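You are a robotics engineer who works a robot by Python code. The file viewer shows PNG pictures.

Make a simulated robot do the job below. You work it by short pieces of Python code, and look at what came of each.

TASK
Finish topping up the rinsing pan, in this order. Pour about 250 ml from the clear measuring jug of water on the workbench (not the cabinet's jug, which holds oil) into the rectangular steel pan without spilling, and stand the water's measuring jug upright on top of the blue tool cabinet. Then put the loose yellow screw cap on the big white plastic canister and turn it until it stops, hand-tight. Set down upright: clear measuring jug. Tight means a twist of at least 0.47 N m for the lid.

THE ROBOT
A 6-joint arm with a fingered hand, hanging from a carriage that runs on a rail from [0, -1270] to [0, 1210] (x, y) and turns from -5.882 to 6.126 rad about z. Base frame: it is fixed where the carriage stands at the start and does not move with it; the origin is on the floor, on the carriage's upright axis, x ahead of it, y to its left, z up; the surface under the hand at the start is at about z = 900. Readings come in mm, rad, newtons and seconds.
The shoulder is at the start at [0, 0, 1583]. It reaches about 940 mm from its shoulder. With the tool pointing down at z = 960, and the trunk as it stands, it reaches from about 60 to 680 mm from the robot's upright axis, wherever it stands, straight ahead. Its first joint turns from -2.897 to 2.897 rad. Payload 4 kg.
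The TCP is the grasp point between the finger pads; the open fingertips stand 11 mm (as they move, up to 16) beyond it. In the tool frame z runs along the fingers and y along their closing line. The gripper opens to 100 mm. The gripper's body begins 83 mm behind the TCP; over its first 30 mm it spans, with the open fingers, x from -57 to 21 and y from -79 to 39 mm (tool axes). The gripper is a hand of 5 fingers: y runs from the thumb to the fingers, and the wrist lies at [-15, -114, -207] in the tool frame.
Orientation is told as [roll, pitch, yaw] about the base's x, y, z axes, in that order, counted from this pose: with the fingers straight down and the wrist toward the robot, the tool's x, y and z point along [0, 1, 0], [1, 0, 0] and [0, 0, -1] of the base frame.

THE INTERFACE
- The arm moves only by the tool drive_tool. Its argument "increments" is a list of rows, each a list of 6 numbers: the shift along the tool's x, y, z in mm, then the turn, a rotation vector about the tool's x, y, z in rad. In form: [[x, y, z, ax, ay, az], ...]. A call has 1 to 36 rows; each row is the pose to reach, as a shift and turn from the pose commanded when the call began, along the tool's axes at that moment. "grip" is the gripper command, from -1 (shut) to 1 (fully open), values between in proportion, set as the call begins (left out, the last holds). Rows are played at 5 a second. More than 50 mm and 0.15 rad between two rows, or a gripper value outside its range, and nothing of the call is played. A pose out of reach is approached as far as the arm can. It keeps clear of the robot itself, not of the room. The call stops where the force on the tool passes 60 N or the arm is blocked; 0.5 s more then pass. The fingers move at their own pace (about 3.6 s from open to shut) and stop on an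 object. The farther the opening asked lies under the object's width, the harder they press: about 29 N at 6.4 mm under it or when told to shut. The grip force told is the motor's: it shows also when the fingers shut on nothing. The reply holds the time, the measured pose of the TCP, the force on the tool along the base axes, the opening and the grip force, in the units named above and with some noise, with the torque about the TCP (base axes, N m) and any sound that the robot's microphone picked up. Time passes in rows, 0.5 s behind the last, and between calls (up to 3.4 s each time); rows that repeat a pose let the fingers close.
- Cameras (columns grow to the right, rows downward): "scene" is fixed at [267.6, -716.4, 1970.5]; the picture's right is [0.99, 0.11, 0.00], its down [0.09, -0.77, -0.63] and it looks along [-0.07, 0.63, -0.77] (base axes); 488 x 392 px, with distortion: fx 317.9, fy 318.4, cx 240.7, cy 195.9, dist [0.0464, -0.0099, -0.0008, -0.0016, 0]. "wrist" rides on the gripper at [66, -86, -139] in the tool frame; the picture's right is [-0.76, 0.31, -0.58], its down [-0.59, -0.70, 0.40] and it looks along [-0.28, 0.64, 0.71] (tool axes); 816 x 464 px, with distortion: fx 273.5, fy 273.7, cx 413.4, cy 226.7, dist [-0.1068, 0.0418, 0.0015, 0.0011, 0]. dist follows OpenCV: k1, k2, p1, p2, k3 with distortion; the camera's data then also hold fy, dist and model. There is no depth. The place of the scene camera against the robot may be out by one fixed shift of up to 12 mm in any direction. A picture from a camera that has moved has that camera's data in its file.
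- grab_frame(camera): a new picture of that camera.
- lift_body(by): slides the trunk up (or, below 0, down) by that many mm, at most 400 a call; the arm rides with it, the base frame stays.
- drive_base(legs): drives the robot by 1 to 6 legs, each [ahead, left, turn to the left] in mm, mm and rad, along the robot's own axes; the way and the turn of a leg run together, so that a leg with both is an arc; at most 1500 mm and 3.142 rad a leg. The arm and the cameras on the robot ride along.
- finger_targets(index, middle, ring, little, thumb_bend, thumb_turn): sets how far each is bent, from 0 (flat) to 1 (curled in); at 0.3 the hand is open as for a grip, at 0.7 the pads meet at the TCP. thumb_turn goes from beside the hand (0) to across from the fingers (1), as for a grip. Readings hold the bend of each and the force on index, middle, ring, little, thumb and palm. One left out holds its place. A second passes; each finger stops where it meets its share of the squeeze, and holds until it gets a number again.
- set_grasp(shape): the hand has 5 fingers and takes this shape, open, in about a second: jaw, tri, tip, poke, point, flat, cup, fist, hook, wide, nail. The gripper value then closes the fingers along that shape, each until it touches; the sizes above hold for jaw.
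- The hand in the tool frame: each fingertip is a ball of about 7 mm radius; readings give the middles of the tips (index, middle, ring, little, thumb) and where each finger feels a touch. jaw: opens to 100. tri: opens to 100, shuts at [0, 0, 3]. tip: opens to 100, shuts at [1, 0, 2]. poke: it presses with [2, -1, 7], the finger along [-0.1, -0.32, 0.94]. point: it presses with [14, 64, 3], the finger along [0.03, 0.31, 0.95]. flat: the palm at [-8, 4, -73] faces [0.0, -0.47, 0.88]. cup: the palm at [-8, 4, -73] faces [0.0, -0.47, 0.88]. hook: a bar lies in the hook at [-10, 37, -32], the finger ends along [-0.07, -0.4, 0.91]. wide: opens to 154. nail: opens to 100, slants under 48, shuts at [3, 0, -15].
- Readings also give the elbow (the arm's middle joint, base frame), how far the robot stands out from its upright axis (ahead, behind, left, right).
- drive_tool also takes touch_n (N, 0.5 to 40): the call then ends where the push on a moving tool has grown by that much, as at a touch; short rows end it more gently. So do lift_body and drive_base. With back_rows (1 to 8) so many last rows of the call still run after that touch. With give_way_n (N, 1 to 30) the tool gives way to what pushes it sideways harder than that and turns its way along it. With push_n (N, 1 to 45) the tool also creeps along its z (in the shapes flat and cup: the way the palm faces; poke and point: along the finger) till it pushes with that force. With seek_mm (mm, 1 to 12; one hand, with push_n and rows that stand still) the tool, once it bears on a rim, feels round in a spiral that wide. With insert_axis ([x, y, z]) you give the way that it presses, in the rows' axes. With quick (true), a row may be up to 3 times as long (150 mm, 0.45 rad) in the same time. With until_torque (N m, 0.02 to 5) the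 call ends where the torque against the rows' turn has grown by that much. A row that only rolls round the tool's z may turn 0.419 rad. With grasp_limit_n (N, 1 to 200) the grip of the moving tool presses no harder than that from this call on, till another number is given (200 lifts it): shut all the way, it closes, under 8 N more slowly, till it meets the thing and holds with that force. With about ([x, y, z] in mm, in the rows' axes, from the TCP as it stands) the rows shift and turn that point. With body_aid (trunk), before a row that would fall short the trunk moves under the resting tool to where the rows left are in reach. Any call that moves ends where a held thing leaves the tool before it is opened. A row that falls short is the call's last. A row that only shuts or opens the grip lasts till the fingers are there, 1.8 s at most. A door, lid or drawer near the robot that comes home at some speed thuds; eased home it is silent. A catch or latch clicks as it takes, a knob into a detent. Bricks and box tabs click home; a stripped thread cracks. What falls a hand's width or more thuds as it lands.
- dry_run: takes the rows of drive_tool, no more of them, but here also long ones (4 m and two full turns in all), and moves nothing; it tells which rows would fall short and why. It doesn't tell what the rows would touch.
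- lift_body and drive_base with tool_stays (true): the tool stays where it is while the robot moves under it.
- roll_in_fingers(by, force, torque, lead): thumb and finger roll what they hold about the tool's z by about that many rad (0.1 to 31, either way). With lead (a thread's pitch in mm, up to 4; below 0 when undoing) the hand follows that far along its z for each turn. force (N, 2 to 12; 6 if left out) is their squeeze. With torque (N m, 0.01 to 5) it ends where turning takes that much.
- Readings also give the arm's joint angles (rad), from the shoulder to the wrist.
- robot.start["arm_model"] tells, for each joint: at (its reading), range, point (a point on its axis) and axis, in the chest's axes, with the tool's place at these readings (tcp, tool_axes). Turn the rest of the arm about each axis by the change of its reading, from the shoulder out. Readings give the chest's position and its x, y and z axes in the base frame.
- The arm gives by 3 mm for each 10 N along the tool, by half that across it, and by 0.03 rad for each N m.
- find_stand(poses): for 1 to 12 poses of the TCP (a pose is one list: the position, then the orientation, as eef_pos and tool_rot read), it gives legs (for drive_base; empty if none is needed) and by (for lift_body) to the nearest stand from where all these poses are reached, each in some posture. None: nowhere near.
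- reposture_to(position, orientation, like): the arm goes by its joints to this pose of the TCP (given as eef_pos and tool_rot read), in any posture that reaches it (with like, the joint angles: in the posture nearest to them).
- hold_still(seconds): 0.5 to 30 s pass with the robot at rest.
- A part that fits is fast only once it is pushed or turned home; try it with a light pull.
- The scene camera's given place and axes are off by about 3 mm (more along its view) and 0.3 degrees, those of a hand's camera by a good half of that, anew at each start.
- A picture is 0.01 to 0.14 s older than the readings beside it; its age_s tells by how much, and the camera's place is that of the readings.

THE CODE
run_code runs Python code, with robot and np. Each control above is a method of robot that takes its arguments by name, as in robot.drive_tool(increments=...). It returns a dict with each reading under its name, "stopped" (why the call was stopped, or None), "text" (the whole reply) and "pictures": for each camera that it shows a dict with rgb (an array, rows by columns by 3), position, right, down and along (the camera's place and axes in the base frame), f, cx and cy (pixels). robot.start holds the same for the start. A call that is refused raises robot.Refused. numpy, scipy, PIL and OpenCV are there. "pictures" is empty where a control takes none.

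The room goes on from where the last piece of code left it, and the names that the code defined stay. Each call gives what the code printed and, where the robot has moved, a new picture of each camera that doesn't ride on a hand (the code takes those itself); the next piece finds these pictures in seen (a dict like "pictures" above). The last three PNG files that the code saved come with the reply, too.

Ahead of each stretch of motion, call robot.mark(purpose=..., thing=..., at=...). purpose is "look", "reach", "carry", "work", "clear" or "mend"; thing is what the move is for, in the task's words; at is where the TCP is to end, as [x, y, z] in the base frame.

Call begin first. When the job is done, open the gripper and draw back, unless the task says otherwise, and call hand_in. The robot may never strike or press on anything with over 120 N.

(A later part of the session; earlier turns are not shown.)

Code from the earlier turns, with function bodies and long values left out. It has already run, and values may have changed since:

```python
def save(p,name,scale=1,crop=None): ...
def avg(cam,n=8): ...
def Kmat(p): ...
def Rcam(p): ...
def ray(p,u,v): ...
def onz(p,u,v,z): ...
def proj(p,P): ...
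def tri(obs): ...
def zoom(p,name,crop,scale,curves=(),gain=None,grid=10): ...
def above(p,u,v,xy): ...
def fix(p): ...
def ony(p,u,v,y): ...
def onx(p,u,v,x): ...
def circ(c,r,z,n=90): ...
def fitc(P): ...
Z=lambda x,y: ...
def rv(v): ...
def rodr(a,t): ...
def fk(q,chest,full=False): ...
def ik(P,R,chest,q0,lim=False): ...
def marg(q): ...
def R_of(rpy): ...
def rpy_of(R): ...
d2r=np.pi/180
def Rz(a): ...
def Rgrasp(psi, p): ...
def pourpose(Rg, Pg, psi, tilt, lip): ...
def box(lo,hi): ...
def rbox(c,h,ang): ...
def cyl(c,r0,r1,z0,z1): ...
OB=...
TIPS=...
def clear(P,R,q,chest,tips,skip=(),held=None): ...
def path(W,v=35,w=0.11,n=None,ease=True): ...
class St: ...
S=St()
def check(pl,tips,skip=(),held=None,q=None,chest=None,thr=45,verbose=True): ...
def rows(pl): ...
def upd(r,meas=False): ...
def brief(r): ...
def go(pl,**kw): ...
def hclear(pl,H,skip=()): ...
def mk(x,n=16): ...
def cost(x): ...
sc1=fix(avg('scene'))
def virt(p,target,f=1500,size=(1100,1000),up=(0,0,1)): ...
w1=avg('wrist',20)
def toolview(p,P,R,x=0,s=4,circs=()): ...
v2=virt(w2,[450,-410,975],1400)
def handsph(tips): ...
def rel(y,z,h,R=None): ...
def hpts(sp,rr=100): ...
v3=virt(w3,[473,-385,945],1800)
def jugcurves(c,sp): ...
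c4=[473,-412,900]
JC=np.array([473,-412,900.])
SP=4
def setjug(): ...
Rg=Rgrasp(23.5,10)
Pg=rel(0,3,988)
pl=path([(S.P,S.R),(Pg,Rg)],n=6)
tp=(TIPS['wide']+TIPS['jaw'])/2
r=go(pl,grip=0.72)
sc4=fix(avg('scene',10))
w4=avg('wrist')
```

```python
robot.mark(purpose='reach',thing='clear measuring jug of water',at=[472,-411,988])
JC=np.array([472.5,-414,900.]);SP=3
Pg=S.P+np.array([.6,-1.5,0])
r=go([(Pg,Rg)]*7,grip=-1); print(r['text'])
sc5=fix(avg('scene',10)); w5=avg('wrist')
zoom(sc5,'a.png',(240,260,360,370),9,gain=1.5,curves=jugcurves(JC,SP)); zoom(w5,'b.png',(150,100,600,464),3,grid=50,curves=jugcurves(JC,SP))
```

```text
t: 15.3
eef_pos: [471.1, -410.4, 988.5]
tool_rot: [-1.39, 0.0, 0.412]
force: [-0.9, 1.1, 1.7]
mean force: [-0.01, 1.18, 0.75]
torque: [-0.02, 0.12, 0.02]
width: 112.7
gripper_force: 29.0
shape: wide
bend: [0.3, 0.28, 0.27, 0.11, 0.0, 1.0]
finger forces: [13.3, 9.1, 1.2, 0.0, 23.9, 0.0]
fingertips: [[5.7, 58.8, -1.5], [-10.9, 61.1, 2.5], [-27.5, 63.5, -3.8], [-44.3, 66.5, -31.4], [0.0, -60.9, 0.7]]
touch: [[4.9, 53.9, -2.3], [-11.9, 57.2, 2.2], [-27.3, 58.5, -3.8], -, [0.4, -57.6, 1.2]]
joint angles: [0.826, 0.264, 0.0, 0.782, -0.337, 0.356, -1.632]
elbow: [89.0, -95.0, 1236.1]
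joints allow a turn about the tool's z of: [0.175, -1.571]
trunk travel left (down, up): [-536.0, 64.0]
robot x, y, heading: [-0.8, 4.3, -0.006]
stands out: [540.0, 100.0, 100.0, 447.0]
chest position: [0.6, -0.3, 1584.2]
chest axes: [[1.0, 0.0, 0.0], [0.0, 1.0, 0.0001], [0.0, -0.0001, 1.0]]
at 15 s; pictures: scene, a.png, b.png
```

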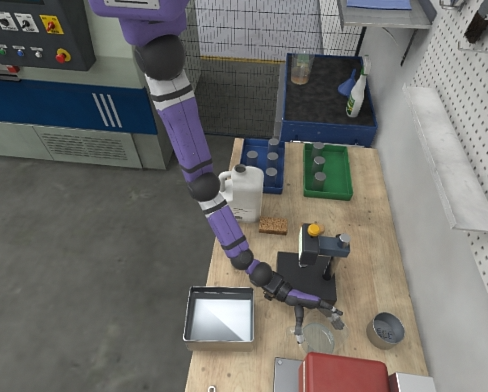

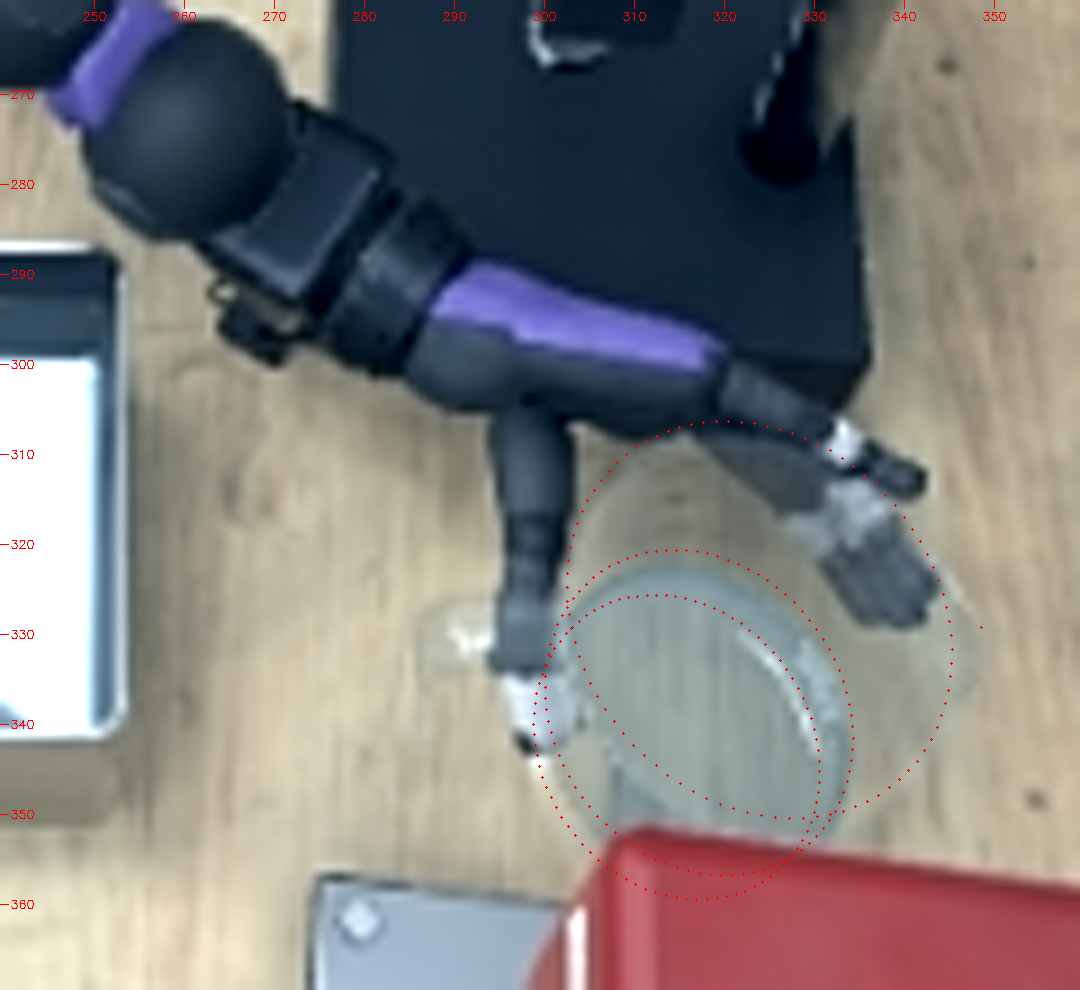

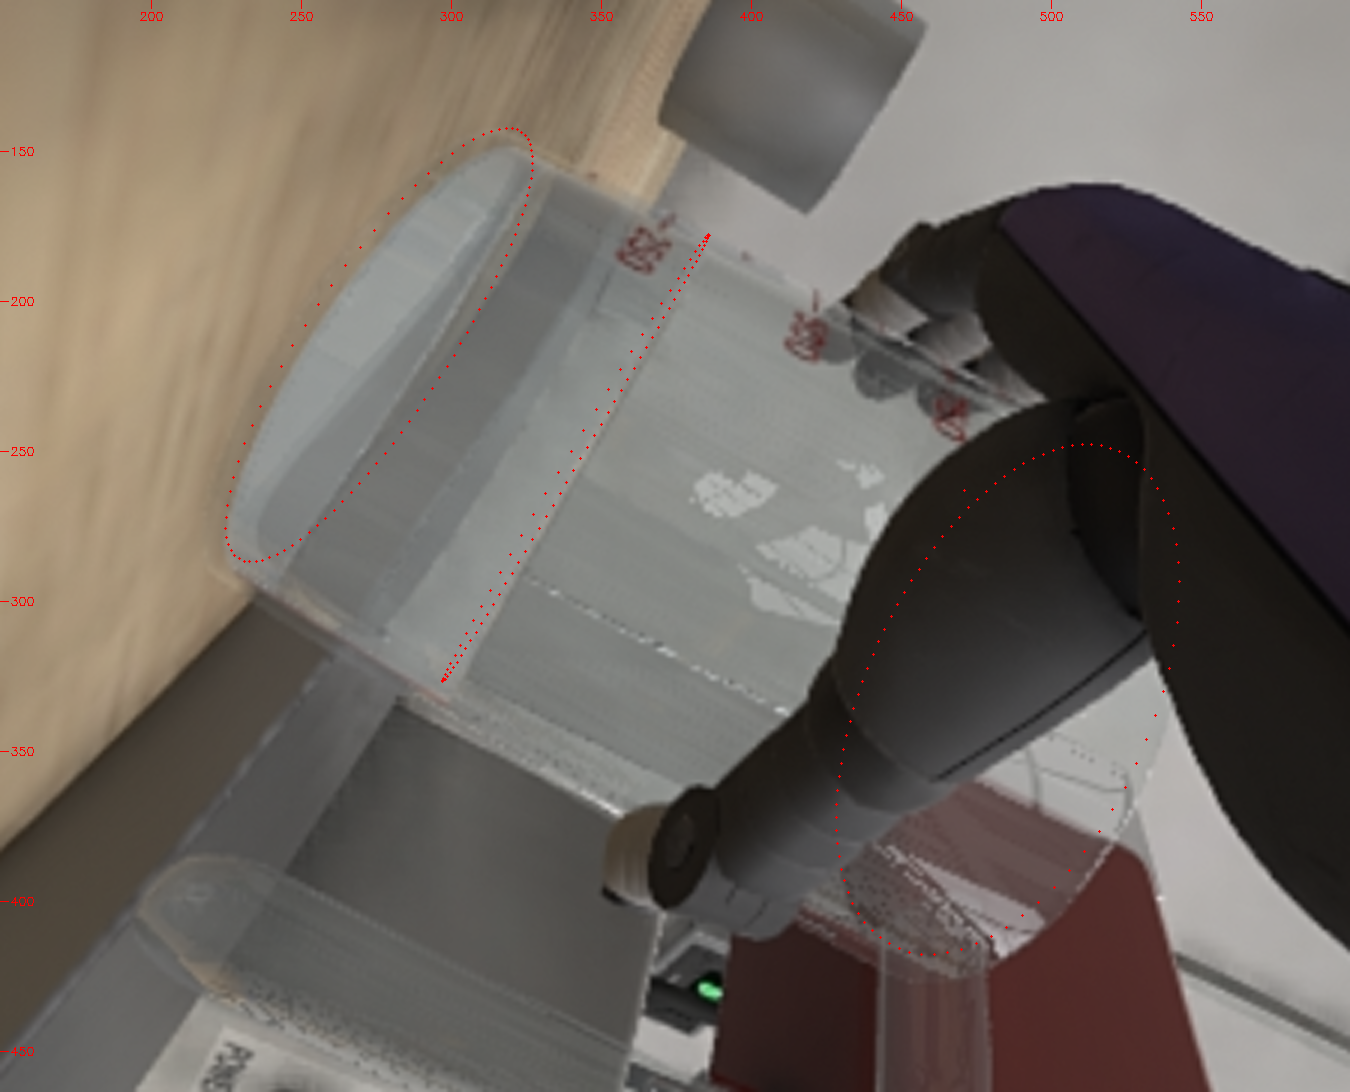

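```python
from scipy.optimize import brentq
def oncone(p,u,v,c):
    o,d=ray(p,u,v); t=np.linspace(50,500,9000); X=o+t[:,None]*d
    f=np.hypot(X[:,0]-c[0],X[:,1]-c[1])-(51+8.5*(X[:,2]-900)/146); i=np.argmax(f<0) if (f<0).any() else f.argmin(); return X[i]
for ml,uv in ((1000,(208,268)),(750,(228,414)),(500,(240,565)),(250,(255,726))): print(ml,oncone(v2,*uv,(473,-401)))
for ml,uv in ((625,(162,68)),(500,(230,246)),(375,(195,440)),(250,(256,640)),(125,(222,822)),('water',(620,545))): print(ml,oncone(v3,*uv,(473,-401)))
def vol(tilt,r0=49,r1=57,H=146,lip=57,z0=3):
    z=np.linspace(z0,H,400); r=r0+(r1-r0)*z/H
    xs=lip-(H-z)/np.tan(tilt*d2r); c=np.clip(xs/r,-1,1)
    return np.mean(r*r*(np.arccos(c)-c*np.sqrt(1-c*c)))*(H-z0)/1000
for t in (45,50,55,58,60,63,66,69,72,74,76,78,80): print(t,round(vol(t)),round(vol(t,lip=66)))
JC=np.array([471.5,-416,900.]);SP=2.5
Pg=S.P.copy();Rg=S.R.copy()
for ch in ([0,0,1584],[0,0,1640],[0,60,1584],[0,100,1640]):
    ch=np.array(ch); print(ch)
    for tilt,lz,q0 in ((0,1185,[.9,-.3,2,-.5,-.5,-1.5]),(30,1130,[.9,-.3,2,-.5,-.5,-2]),(55,1065,[1.2,-.2,1.9,-.3,-.8,-2.4]),(78,1040,[1.4,-.2,1.9,-.3,-.8,-2.8])):
        out=[]
        for psi in (-40,-30,-20,-10,0,10,20,30,40):
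            P,R=pourpose(Rg,Pg,psi,tilt,np.array([175,-393,lz])); q,e=ik(P,R,ch,np.array(q0)); out.append(marg(q) if e<1e-3 else -9)
        print(tilt,np.array(out))
```

```text
1000 [ 461.38 -344.14 1021.01]
750 [ 459.2  -346.21  994.68]
500 [ 459.77 -347.76  966.37]
250 [ 459.69 -349.67  935.01]
625 [ 467.63 -345.49  982.32]
500 [ 458.91 -347.91  967.58]
375 [ 466.52 -347.38  952.01]
250 [ 459.23 -349.74  936.11]
125 [ 466.66 -349.25  919.51]
water [ 431.56 -367.    945.49]
45 731 649
50 637 542
55 527 421
58 456 351
60 410 306
63 344 243
66 281 185
69 223 134
72 170 89
74 137 63
76 107 41
78 79 22
80 54 9
[   0    0 1584]
0 [ 0.54  0.53  0.34  0.04 -0.16 -0.3  -0.42 -0.51 -9.  ]
30 [ 0.36  0.33  0.36  0.14 -0.13 -0.3  -0.41 -0.5  -0.55]
55 [-0.12  0.3   0.38  0.4   0.29 -0.06 -0.26 -0.38 -0.45]
78 [-0.69 -0.66 -0.75 -0.79 -0.71 -0.19  0.49 -0.02 -0.22]
[   0    0 1640]
0 [ 0.63  0.62  0.36  0.06 -0.12 -0.26 -0.36 -0.33 -9.  ]
30 [ 0.54  0.51  0.55  0.31  0.03 -0.16 -0.28 -0.36 -0.4 ]
55 [ 0.23  0.58  0.55  0.56  0.62  0.28  0.04 -0.12 -0.22]
78 [-0.4  -0.26 -0.23 -0.18 -0.06  0.09  0.24  0.37  0.3 ]
[   0   60 1584]
0 [ 0.6   0.62  0.49  0.18 -0.04 -0.2  -0.33 -9.   -9.  ]
30 [ 0.44  0.43  0.48  0.24 -0.02 -0.19 -0.3  -0.38 -0.39]
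55 [ 0.11  0.44  0.5   0.53  0.32  0.03 -0.14 -0.24 -0.3 ]
78 [-0.52 -0.58 -0.66 -0.68 -0.53  0.04  0.56  0.14 -0.05]
[   0  100 1640]
0 [ 0.83  0.87  0.56  0.26  0.05 -0.1  -9.   -9.   -9.  ]
30 [ 0.68  0.68  0.74  0.44  0.19  0.02 -0.08 -0.1  -9.  ]
55 [0.58 0.72 0.75 0.79 0.67 0.4  0.22 0.11 0.06]
78 [-0.07 -0.08 -0.11 -0.08  0.01  0.14  0.25  0.32  0.31]
at 15 s; pictures: none, as the robot has not moved
```

```python
print('red',tri([(sc1,308,352),(w1,508,437)]))
def vol(tilt,lip=57.5,H=146,z0=2.2):
    z=np.linspace(z0,H,600); r=47+.072*z
    xs=lip-(H-z)/np.tan(tilt*d2r); c=np.clip(xs/r,-1,1)
    return np.mean(r*r*(np.arccos(c)-c*np.sqrt(1-c*c)))*(H-z0)/1000
print([(t,round(vol(t)),round(vol(t,66))) for t in (55,58,60,63,66,69,72,74,76,78)])
Jp=np.concatenate([circ((0,0),50+9*z/146,z,20) for z in (0,25,50,75,100,125,146)]+[[[-100,0,z] for z in (35,60,90,120,140)],[[68,0,146]]])
def totool(X): return ((JC+X@Rz(SP).T)-Pg)@Rg
HELD=np.c_[totool(Jp),np.full(len(Jp),1.)]
TG=np.array(S.last['fingertips'])
ch=np.array([0.3,0,1640.]); P1=Pg+[0,0,56]
PP=lambda psi,t,x,y,z:pourpose(Rg,Pg,psi,t,np.array([x,y,z],float))
W=[(P1,Rg),PP(1,0,505,-408,1168),PP(-12,0,400,-400,1192),PP(-18,15,260,-396,1178),PP(-12,36,185,-396,1135),PP(-2,53,165,-396,1095)]
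plc=path(W,v=28,w=.09)
print(np.array([p for p,_ in plc]).round().T)
q=check(plc,TG,skip=('jug','hbar','htop','spout'),held=HELD,chest=ch)
def pourat(t): return PP(np.interp(t,[53,60,78],[-2,4,26]),t,165,-396,np.interp(t,[53,60,78],[1095,1080,1052]))
plp=[pourat(t) for t in np.arange(53,79,1.)]
check(plp,TG,skip=('jug','hbar','htop','spout'),held=HELD,chest=ch,q=q)
```

```text
red (array([ 399.49, -527.06, 1227.18]), [np.float64(2.6550892668201493), np.float64(2.6550892668201658)])
[(55, 505, 407), (58, 436, 338), (60, 391, 293), (63, 325, 231), (66, 264, 175), (69, 207, 124), (72, 155, 81), (74, 123, 56), (76, 93, 34), (78, 67, 17)]
[[ 471.  465.  452.  436.  413.  384.  354.  325.  296.  266.  236.  208.  183.  158.  134.  113.  100.   91.   84.   80.   79.   79.]
 [-411. -409. -407. -403. -398. -391. -384. -380. -376. -372. -369. -367. -367. -367. -369. -370. -373. -375. -379. -384. -387. -388.]
 [1051. 1070. 1095. 1111. 1121. 1128. 1132. 1135. 1136. 1138. 1139. 1139. 1139. 1138. 1135. 1131. 1127. 1124. 1120. 1117. 1114. 1113.]]
rows 22 joint margin 0.44 max dq 0.19 q end [ 1.78 -0.27  2.02 -1.01 -0.97 -1.93] {'ghead': (31, 'h14', 5), 'pan': (14, 'held', 17), 'plate': (41, 'held', 0), 'red': (19, 'held', 0)}
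rows 26 joint margin 0.42 max dq 0.04 q end [ 1.61 -0.16  1.93 -0.82 -1.18 -2.58] {'pan': (27, 'held', 0)}
at 15 s; pictures: none, as the robot has not moved
```

```python
OB['red']=box([392,-800,900],[620,-515,1230])
robot.mark(purpose='carry',thing='clear measuring jug of water',at=[79,-388,1113])
r=robot.lift_body(by=56); upd(r); S.P=S.P+[0,0,56]; print(r['text'])
w6=avg('wrist')
def heldcurves(r):
    P=np.array(r['eef_pos']);R=R_of(r['tool_rot'])
    return [totool(X)@R.T+P for X in (circ((0,0),49,3),circ((0,0),58.5,146),np.array([[68,0,146.]]))]
zoom(w6,'b.png',(150,100,600,464),3,grid=50,curves=heldcurves(r))
```

```text
t: 16.5
eef_pos: [471.7, -410.3, 1044.6]
tool_rot: [-1.396, 0.002, 0.412]
force: [0.4, 0.4, -4.9]
torque: [0.08, 0.0, 0.01]
width: 111.7
gripper_force: 29.1
shape: wide
bend: [0.31, 0.28, 0.27, 0.11, 0.0, 1.0]
finger forces: [12.9, 9.2, 0.2, 0.0, 22.3, 0.0]
fingertips: [[7.0, 58.0, -2.9], [-10.1, 59.5, 2.1], [-26.7, 64.0, -4.0], [-44.3, 66.5, -31.4], [2.9, -61.8, 0.9]]
touch: [[7.4, 52.6, -1.4], [-11.2, 55.3, 2.6], -, -, [1.4, -57.0, 0.9]]
joint angles: [0.826, 0.267, 0.0, 0.77, -0.339, 0.365, -1.637]
elbow: [88.2, -98.3, 1291.1]
trunk travel left (down, up): [-592.0, 8.0]
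robot x, y, heading: [-0.8, 4.3, -0.006]
stands out: [540.0, 100.0, 100.0, 447.0]
chest position: [1.4, 0.3, 1639.6]
chest axes: [[1.0, 0.0, -0.0003], [0.0, 1.0, 0.0003], [0.0003, -0.0003, 1.0]]
at 17 s; pictures: scene, b.png
```

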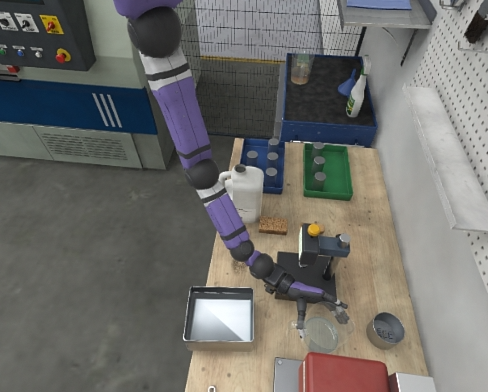

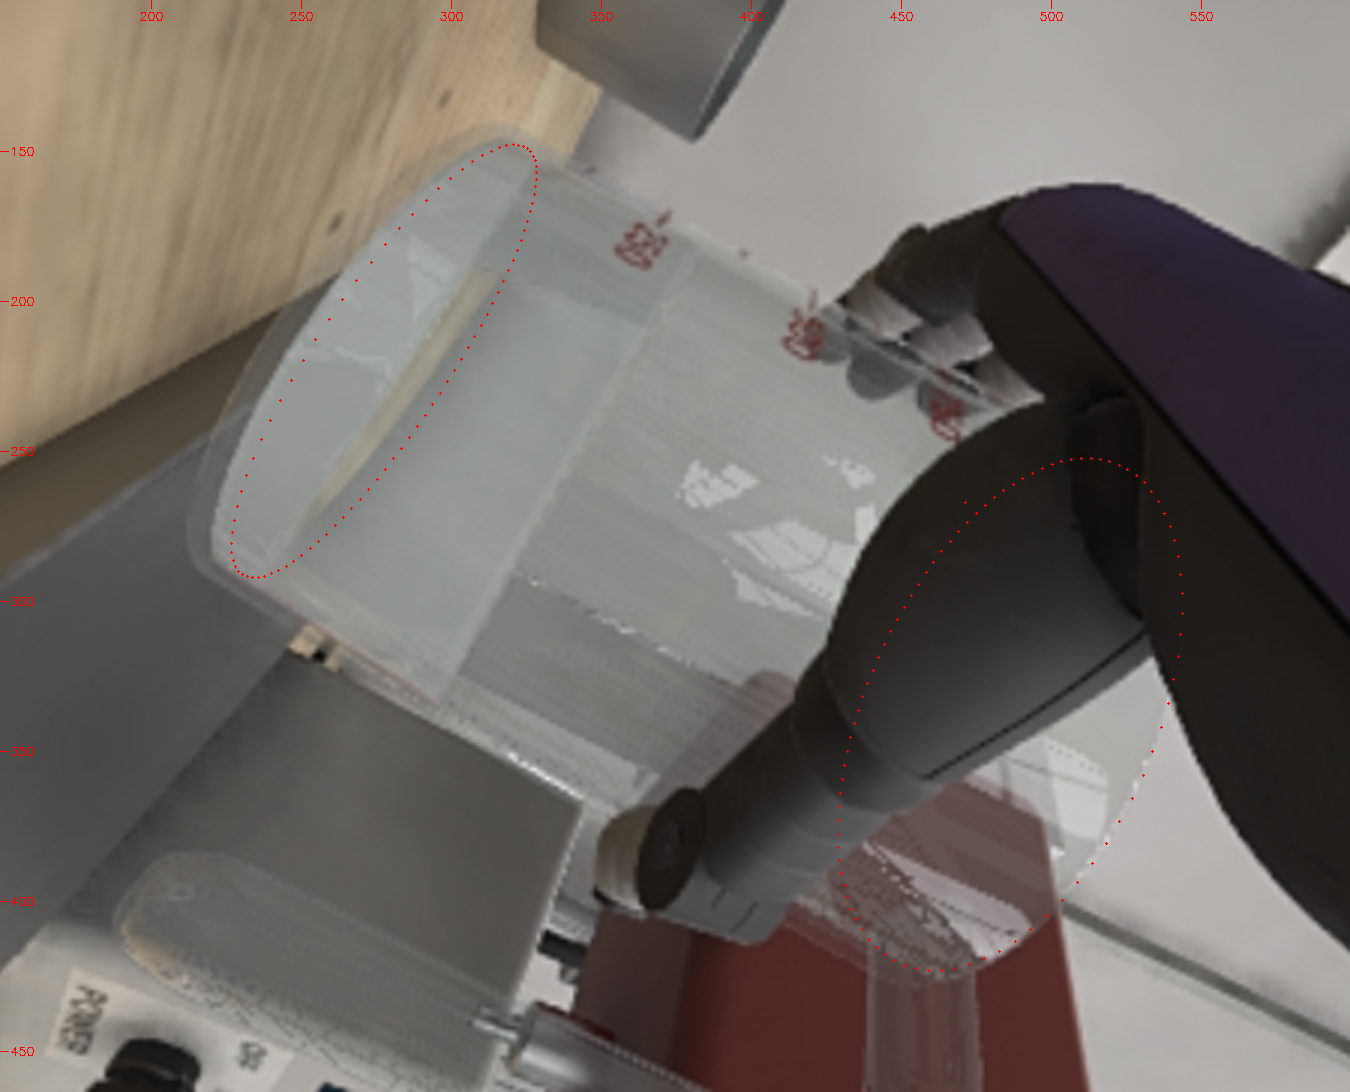

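```python
W=[(S.P,S.R),PP(1,0,505,-408,1172),PP(-12,0,400,-400,1198),PP(-18,15,260,-396,1186),PP(-12,35,190,-396,1147),PP(-4,50,165,-396,1108)]
plc=path(W,v=25,w=.08)
check(plc,TG,skip=('jug','hbar','htop','spout'),held=HELD)
print(robot.dry_run(increments=rows(plc))['text'])
r=go(plc+[plc[-1]]*7); print(r['text'])
w7=avg('wrist'); sc7=fix(avg('scene'))
zoom(w7,'b.png',(0,0,816,464),2,grid=50,curves=heldcurves(r)); zoom(sc7,'a.png',(140,220,290,370),7,curves=heldcurves(r))
```

```text
rows 24 joint margin 0.38 max dq 0.17 q end [ 1.82 -0.28  2.04 -1.08 -0.94 -1.84] {'ghead': (31, 'h14', 6), 'pan': (23, 'held', 20), 'plate': (40, 'held', 0), 'red': (39, 'held', 0)}
every row is in reach
fingertips at the last pose, as now bent (base frame): [[107.0, -363.0, 1078.0], [123.0, -370.0, 1084.0], [138.0, -367.0, 1093.0], [152.0, -344.0, 1112.0], [37.0, -405.0, 1165.0]]
t: 23.0
eef_pos: [77.5, -383.7, 1120.8]
tool_rot: [-0.988, 0.792, 0.47]
force: [0.0, -0.8, -4.7]
mean force: [-0.03, 0.07, -4.86]
torque: [0.04, -0.11, -0.01]
width: 102.6
gripper_force: 29.0
shape: wide
bend: [0.27, 0.28, 0.28, 0.11, 0.21, 0.97]
finger forces: [21.8, 10.2, 1.5, 0.0, 29.9, 0.0]
fingertips: [[5.9, 58.9, -2.2], [-11.2, 60.2, 2.8], [-28.0, 62.5, -3.0], [-44.3, 66.5, -31.4], [7.0, -61.1, 1.7]]
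touch: [[7.6, 49.5, -14.2], [-12.8, 56.3, 3.9], [-27.5, 51.1, -18.3], -, [6.4, -56.6, 2.1]]
joint angles: [1.822, -0.276, 0.0, 2.046, -1.086, -0.939, -1.831]
elbow: [15.7, 63.1, 1273.4]
joints allow a turn about the tool's z of: [2.094, -0.349]
trunk travel left (down, up): [-592.0, 8.0]
robot x, y, heading: [-0.8, 4.3, -0.006]
stands out: [313.0, 102.0, 132.0, 416.0]
chest position: [1.6, 0.2, 1639.7]
chest axes: [[1.0, 0.0, 0.0], [0.0, 1.0, 0.0002], [0.0, -0.0002, 1.0]]
at 23 s; pictures: scene, b.png, a.png
```

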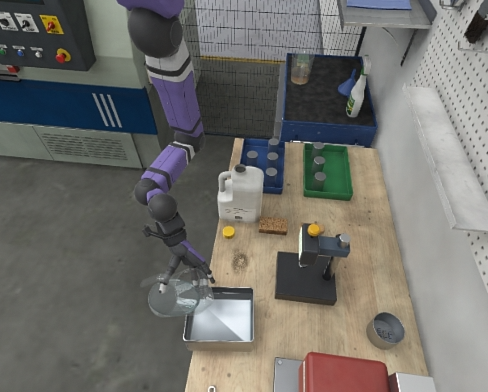

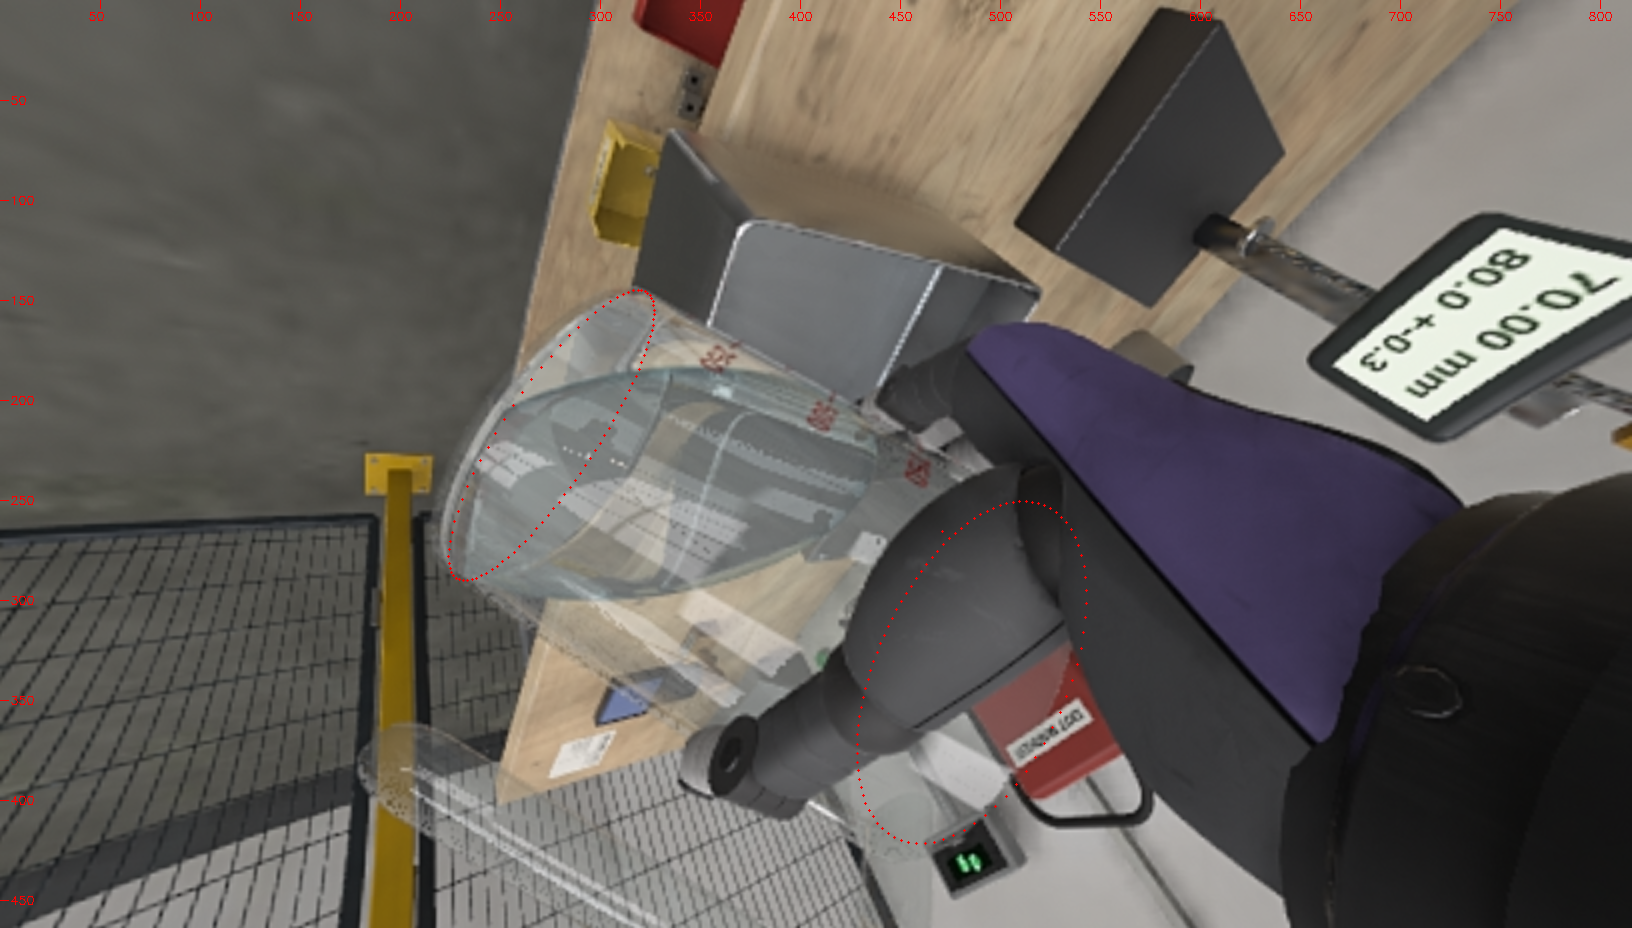

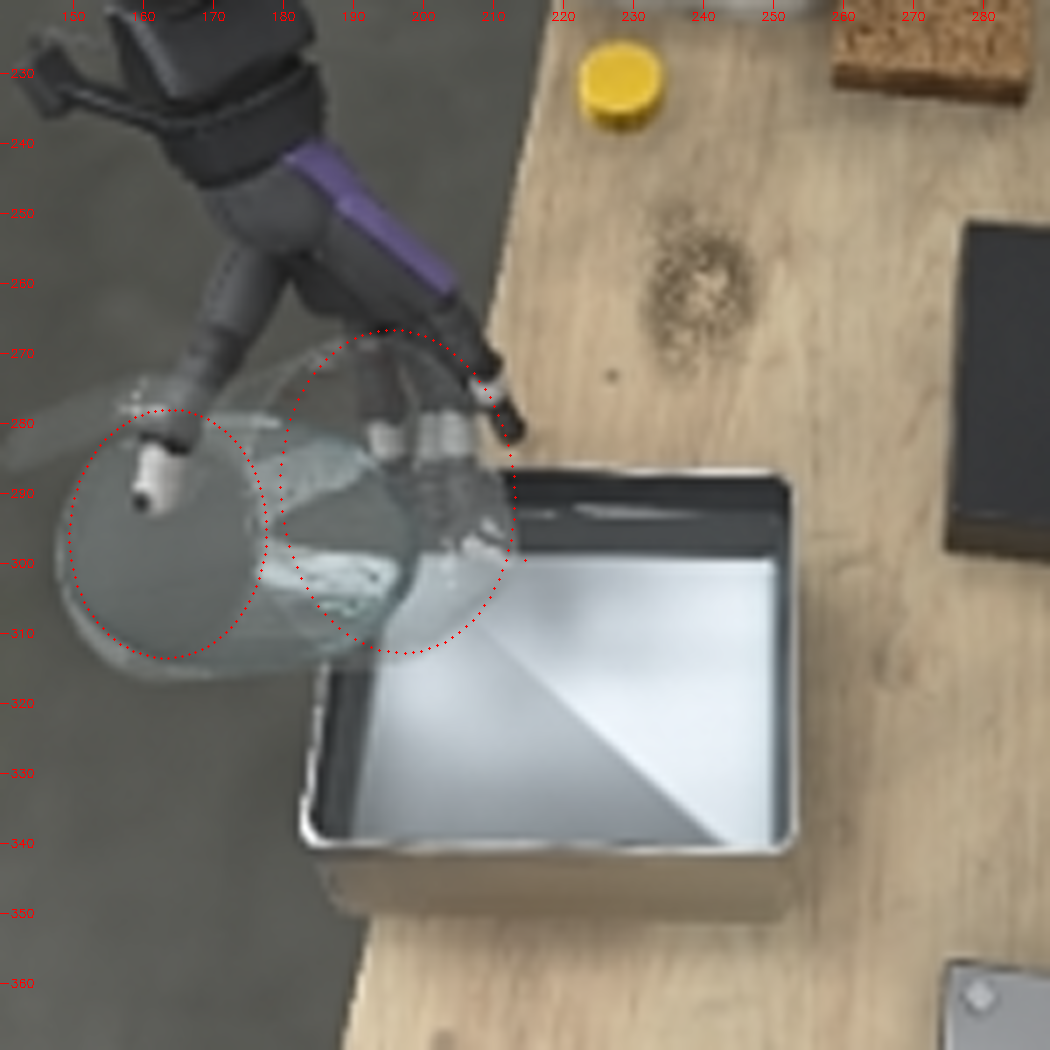

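```python
F0=r['mean force'][2]
def pourat(t): return PP(np.interp(t,[50,60,78],[-4,4,26]),t,165,-397,np.interp(t,[50,60,78],[1108,1082,1052]))
robot.mark(purpose='work',thing='pour 250 ml into the rectangular steel pan',at=[float(x) for x in pourat(76)[0]])
ts=[51,53,55,57,58.5,60,61,62,63,64,64.8,65.6,66.4,67.2,68,68.7,69.4,70]
pl=[pourat(t) for t in ts]
check(pl,TG,skip=('jug','hbar','htop','spout'),held=HELD)
r=go(pl+[pl[-1]]*5); print(r['text']); print('poured',(r['mean force'][2]-F0)/9.81e-3)
w8=avg('wrist',3); sc8=fix(avg('scene',3))
zoom(w8,'b.png',(0,0,816,464),2,grid=50,curves=heldcurves(r)); zoom(sc8,'a.png',(140,220,290,370),7)
```

```text
rows 18 joint margin 0.39 max dq 0.04 q end [ 1.69 -0.16  1.95 -0.99 -1.14 -2.26] {'pan': (32, 'held', 5)}
t: 27.7
eef_pos: [87.7, -413.4, 1108.9]
tool_rot: [-0.617, 1.067, 1.131]
force: [0.7, 0.1, -3.4]
mean force: [0.04, -0.18, -4.03]
torque: [0.05, -0.05, 0.0]
width: 102.9
gripper_force: 28.8
shape: wide
bend: [0.27, 0.28, 0.28, 0.11, 0.21, 0.97]
finger forces: [21.1, 10.4, 1.8, 0.1, 29.5, 0.0]
fingertips: [[5.9, 58.9, -2.2], [-11.2, 60.2, 2.8], [-27.0, 60.8, -2.8], [-44.3, 66.5, -31.4], [5.5, -60.9, 1.3]]
touch: [[8.1, 48.7, -14.2], [-13.4, 55.3, 3.8], [-29.0, 51.5, -17.3], -, [6.1, -56.8, 2.0]]
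joint angles: [1.689, -0.155, 0.0, 1.946, -1.012, -1.145, -2.248]
elbow: [4.4, 21.3, 1267.8]
joints allow a turn about the tool's z of: [2.793, 0.0]
trunk travel left (down, up): [-592.0, 8.0]
robot x, y, heading: [-0.8, 4.3, -0.006]
stands out: [313.0, 94.0, 94.0, 454.0]
chest position: [1.6, 0.2, 1639.7]
chest axes: [[1.0, 0.0, 0.0], [0.0, 1.0, 0.0002], [0.0, -0.0002, 1.0]]
poured 84.60754332313967
at 28 s; pictures: scene, b.png, a.png
```

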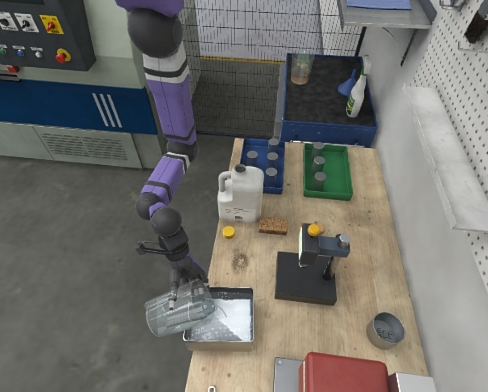

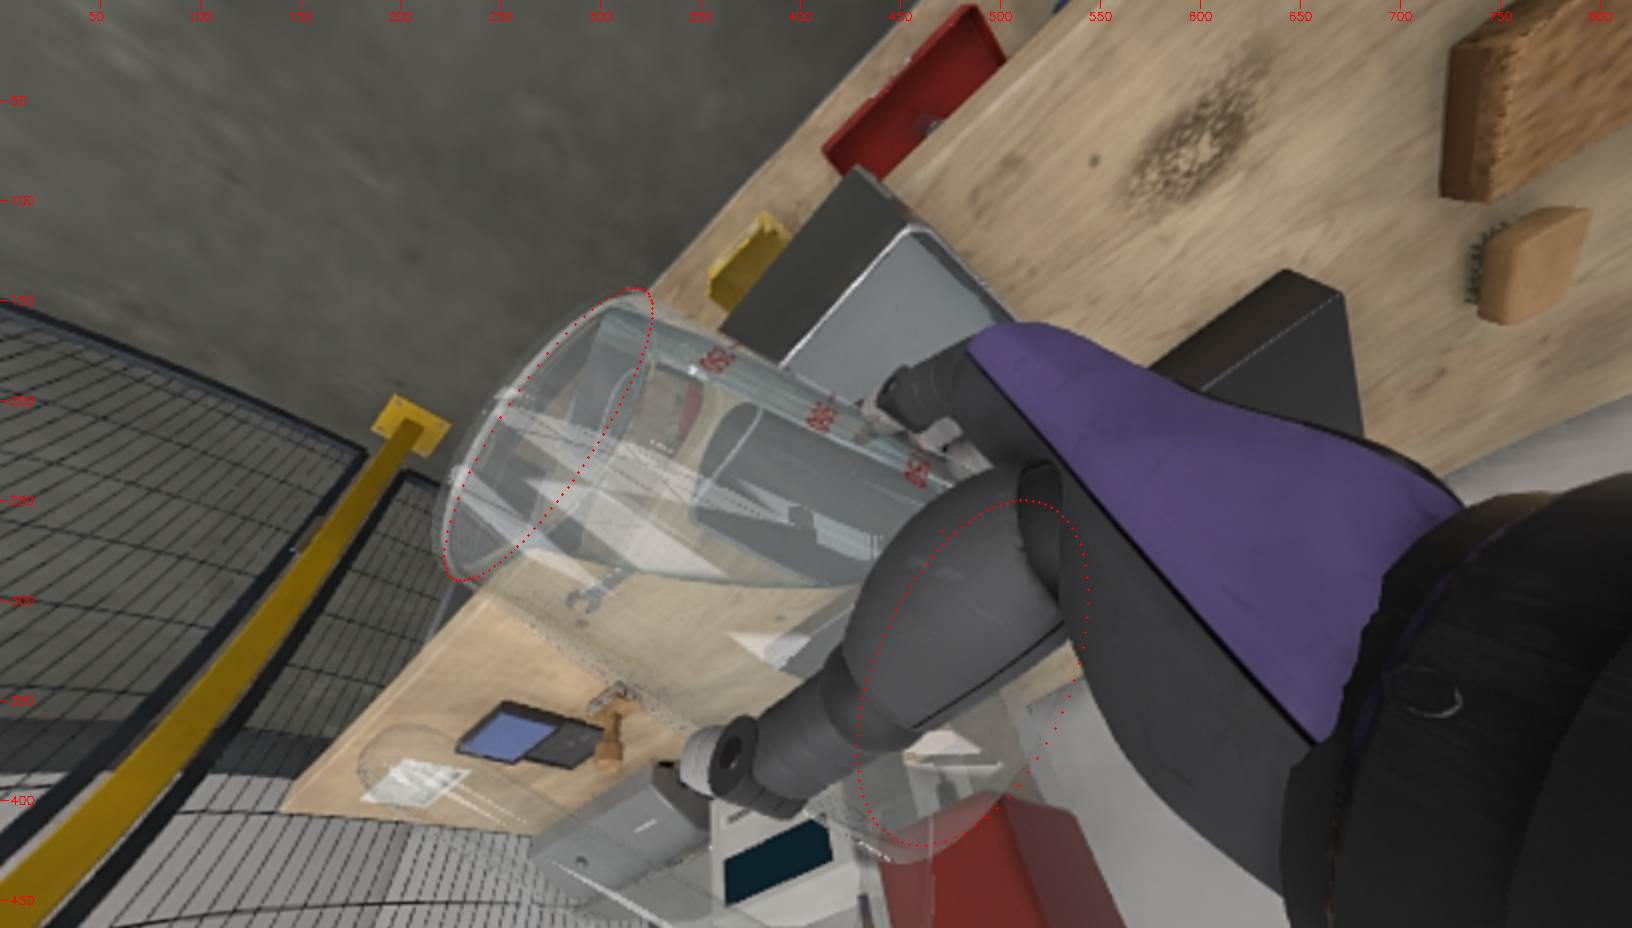

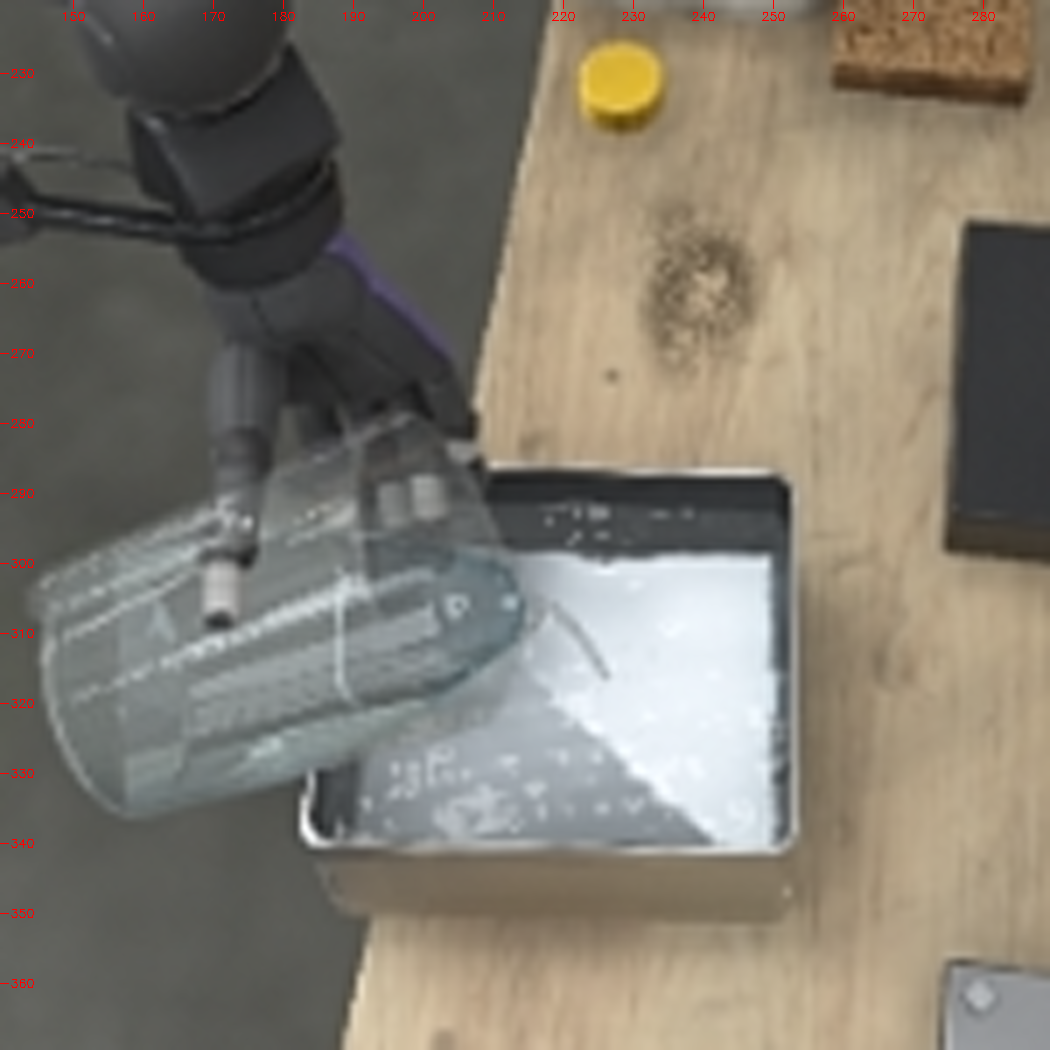

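```python
pl=[pourat(t) for t in np.linspace(70,76,10)[1:]]
r=go(pl); brief(r)
r=robot.hold_still(seconds=2.0); upd(r); print(r['text']); print('poured',(r['mean force'][2]-F0)/9.81e-3)
w9=avg('wrist',6); sc9=fix(avg('scene',6))
zoom(w9,'b.png',(150,100,600,464),3,grid=50,curves=heldcurves(r),gain=1.6); zoom(sc9,'a.png',(140,220,290,370),7)
```

```text
{'stopped': None, 't': 30.4, 'eef_pos': [96.0, -422.2, 1106.5], 'tool_rot': [-0.429, 1.13, 1.422], 'force': [0.0, -0.1, -4.2], 'torque': [0.06, -0.08, 0.0], 'width': 102.9, 'gripper_force': 28.7, 'finger forces': [20.8, 10.4, 1.8, 0.0, 30.0, 0.0], 'joint angles': [1.632, -0.15, 0.0, 1.93, -0.888, -1.18, -2.478]}
t: 32.8
eef_pos: [96.0, -422.2, 1106.6]
tool_rot: [-0.428, 1.131, 1.424]
force: [-0.1, 0.2, -2.8]
mean force: [0.03, 0.01, -2.81]
torque: [0.05, -0.07, -0.01]
width: 102.9
gripper_force: 29.4
shape: wide
bend: [0.27, 0.29, 0.28, 0.11, 0.21, 0.97]
finger forces: [20.9, 10.3, 1.8, 0.0, 30.2, 0.0]
fingertips: [[5.9, 58.9, -2.2], [-11.2, 60.2, 2.8], [-27.0, 60.8, -2.8], [-44.3, 66.5, -31.4], [5.5, -60.9, 1.3]]
touch: [[7.0, 49.9, -14.4], [-12.9, 55.0, 4.8], [-29.5, 51.4, -17.2], -, [5.9, -56.7, 1.7]]
joint angles: [1.632, -0.15, 0.0, 1.932, -0.888, -1.18, -2.478]
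elbow: [-0.2, 20.4, 1266.7]
trunk travel left (down, up): [-592.0, 8.0]
robot x, y, heading: [-0.8, 4.3, -0.006]
stands out: [313.0, 94.0, 94.0, 462.0]
chest position: [1.6, 0.2, 1639.7]
chest axes: [[1.0, 0.0, 0.0], [0.0, 1.0, 0.0001], [0.0, -0.0001, 1.0]]
poured 208.97043832823653
at 34 s; pictures: scene, b.png, a.png
```

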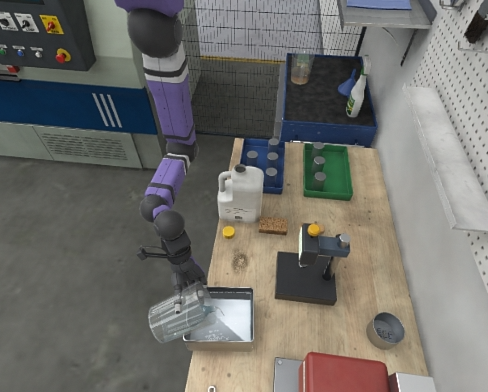

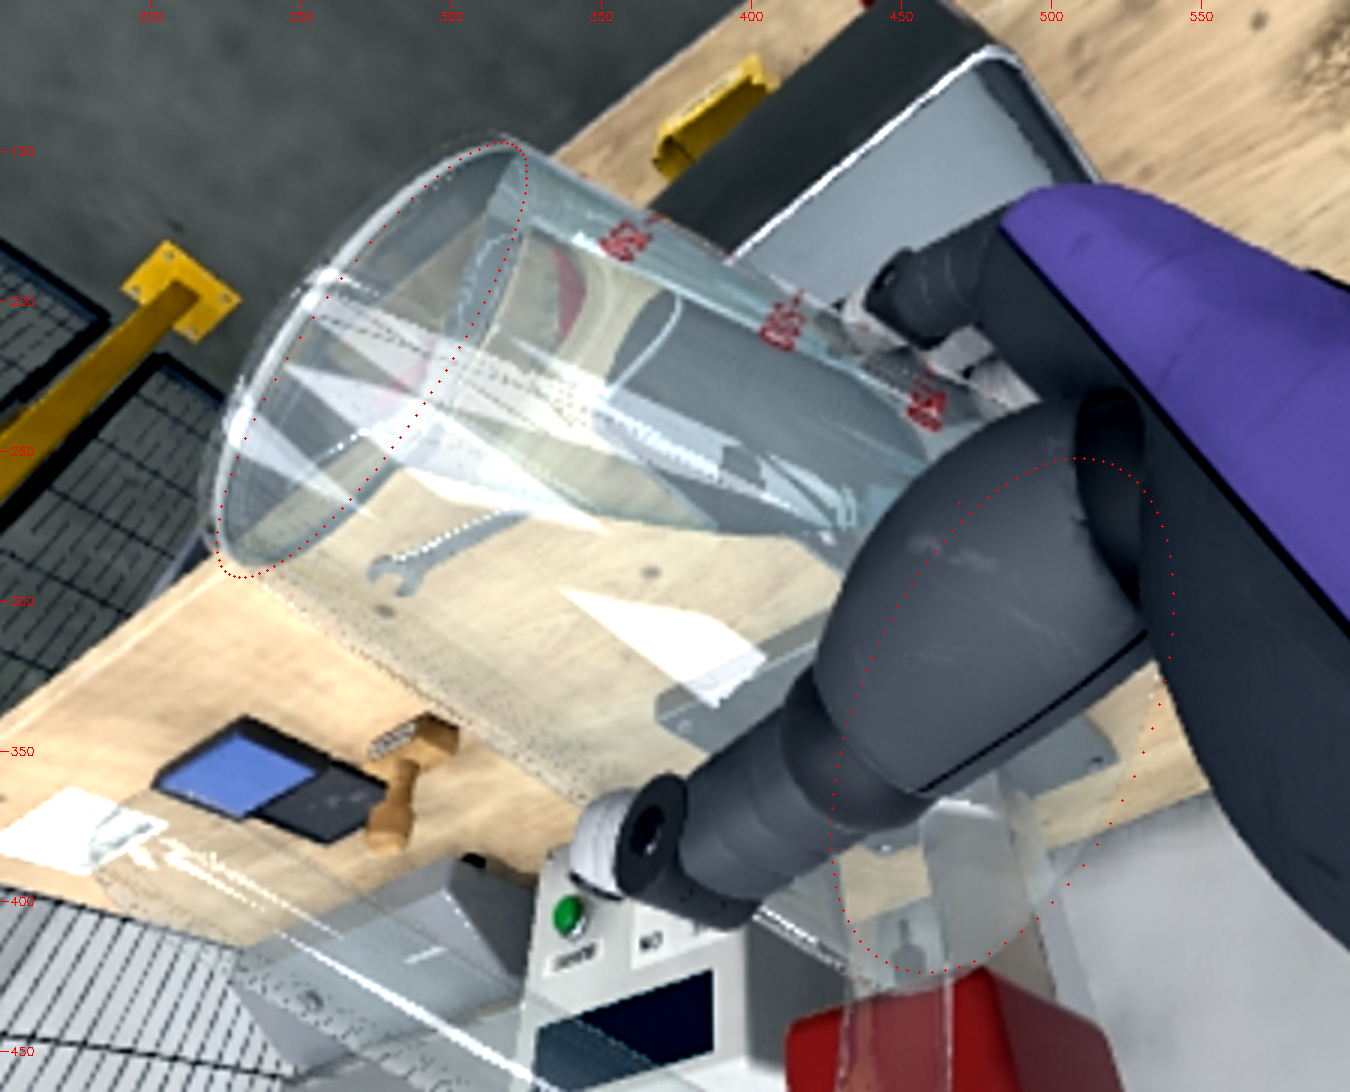

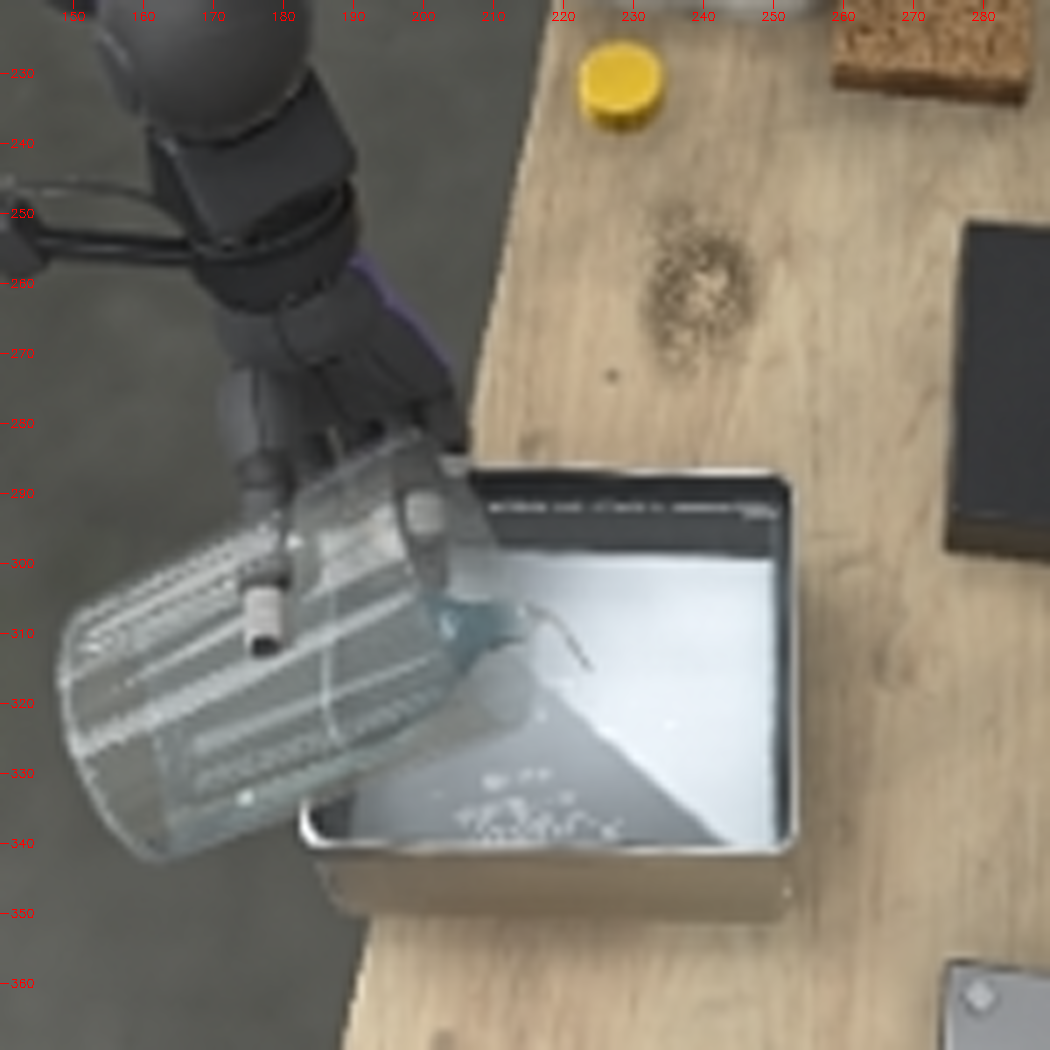

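```python
pl=[pourat(t) for t in (76.5,77,77.5)]
r=go(pl)
r=robot.hold_still(seconds=2.0); upd(r); print(r['mean force'],r['t'],'poured',(r['mean force'][2]-F0)/9.81e-3)
sc9=fix(avg('scene',6)); zoom(sc9,'a.png',(140,220,290,370),7)
sc9=fix(avg('scene',10)); zoom(sc9,'b.png',(180,0,488,250),4,grid=20)
for z in (900,950,1000,1050): print(z,[onz(sc9,*t,z).round() for t in [(282.5,120),(377,126.5),(362,56.5),(286.7,52.7),(299.5,80),(351.5,113),(344,90)]])
print(onx(sc9,377,126.5,795),onx(sc9,362,56.5,795),onx(sc9,371,146,795))
```

```text
[0.09, 0.03, -2.49] 36.8 poured 241.5902140672783
900 [array([337., 697., 900.]), array([830., 695., 900.]), array([ 837., 1424.,  900.]), array([ 341., 1426.,  900.]), array([ 427., 1099.,  900.]), array([710., 799., 900.]), array([ 688., 1018.,  900.])]
950 [array([334., 631., 950.]), array([804., 629., 950.]), array([ 811., 1324.,  950.]), array([ 338., 1326.,  950.]), array([ 420., 1014.,  950.]), array([689., 728., 950.]), array([668., 937., 950.])]
1000 [array([ 331.,  565., 1000.]), array([ 778.,  563., 1000.]), array([ 785., 1224., 1000.]), array([ 334., 1225., 1000.]), array([ 413.,  929., 1000.]), array([ 669.,  657., 1000.]), array([ 649.,  856., 1000.])]
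1050 [array([ 328.,  498., 1050.]), array([ 752.,  497., 1050.]), array([ 758., 1124., 1050.]), array([ 331., 1125., 1050.]), array([ 406.,  844., 1050.]), array([ 649.,  586., 1050.]), array([ 630.,  775., 1050.])]
[795.   606.83 966.78] [ 795.   1262.9   980.56] [795.   580.07 864.36]
at 37 s; pictures: scene, a.png, b.png
```

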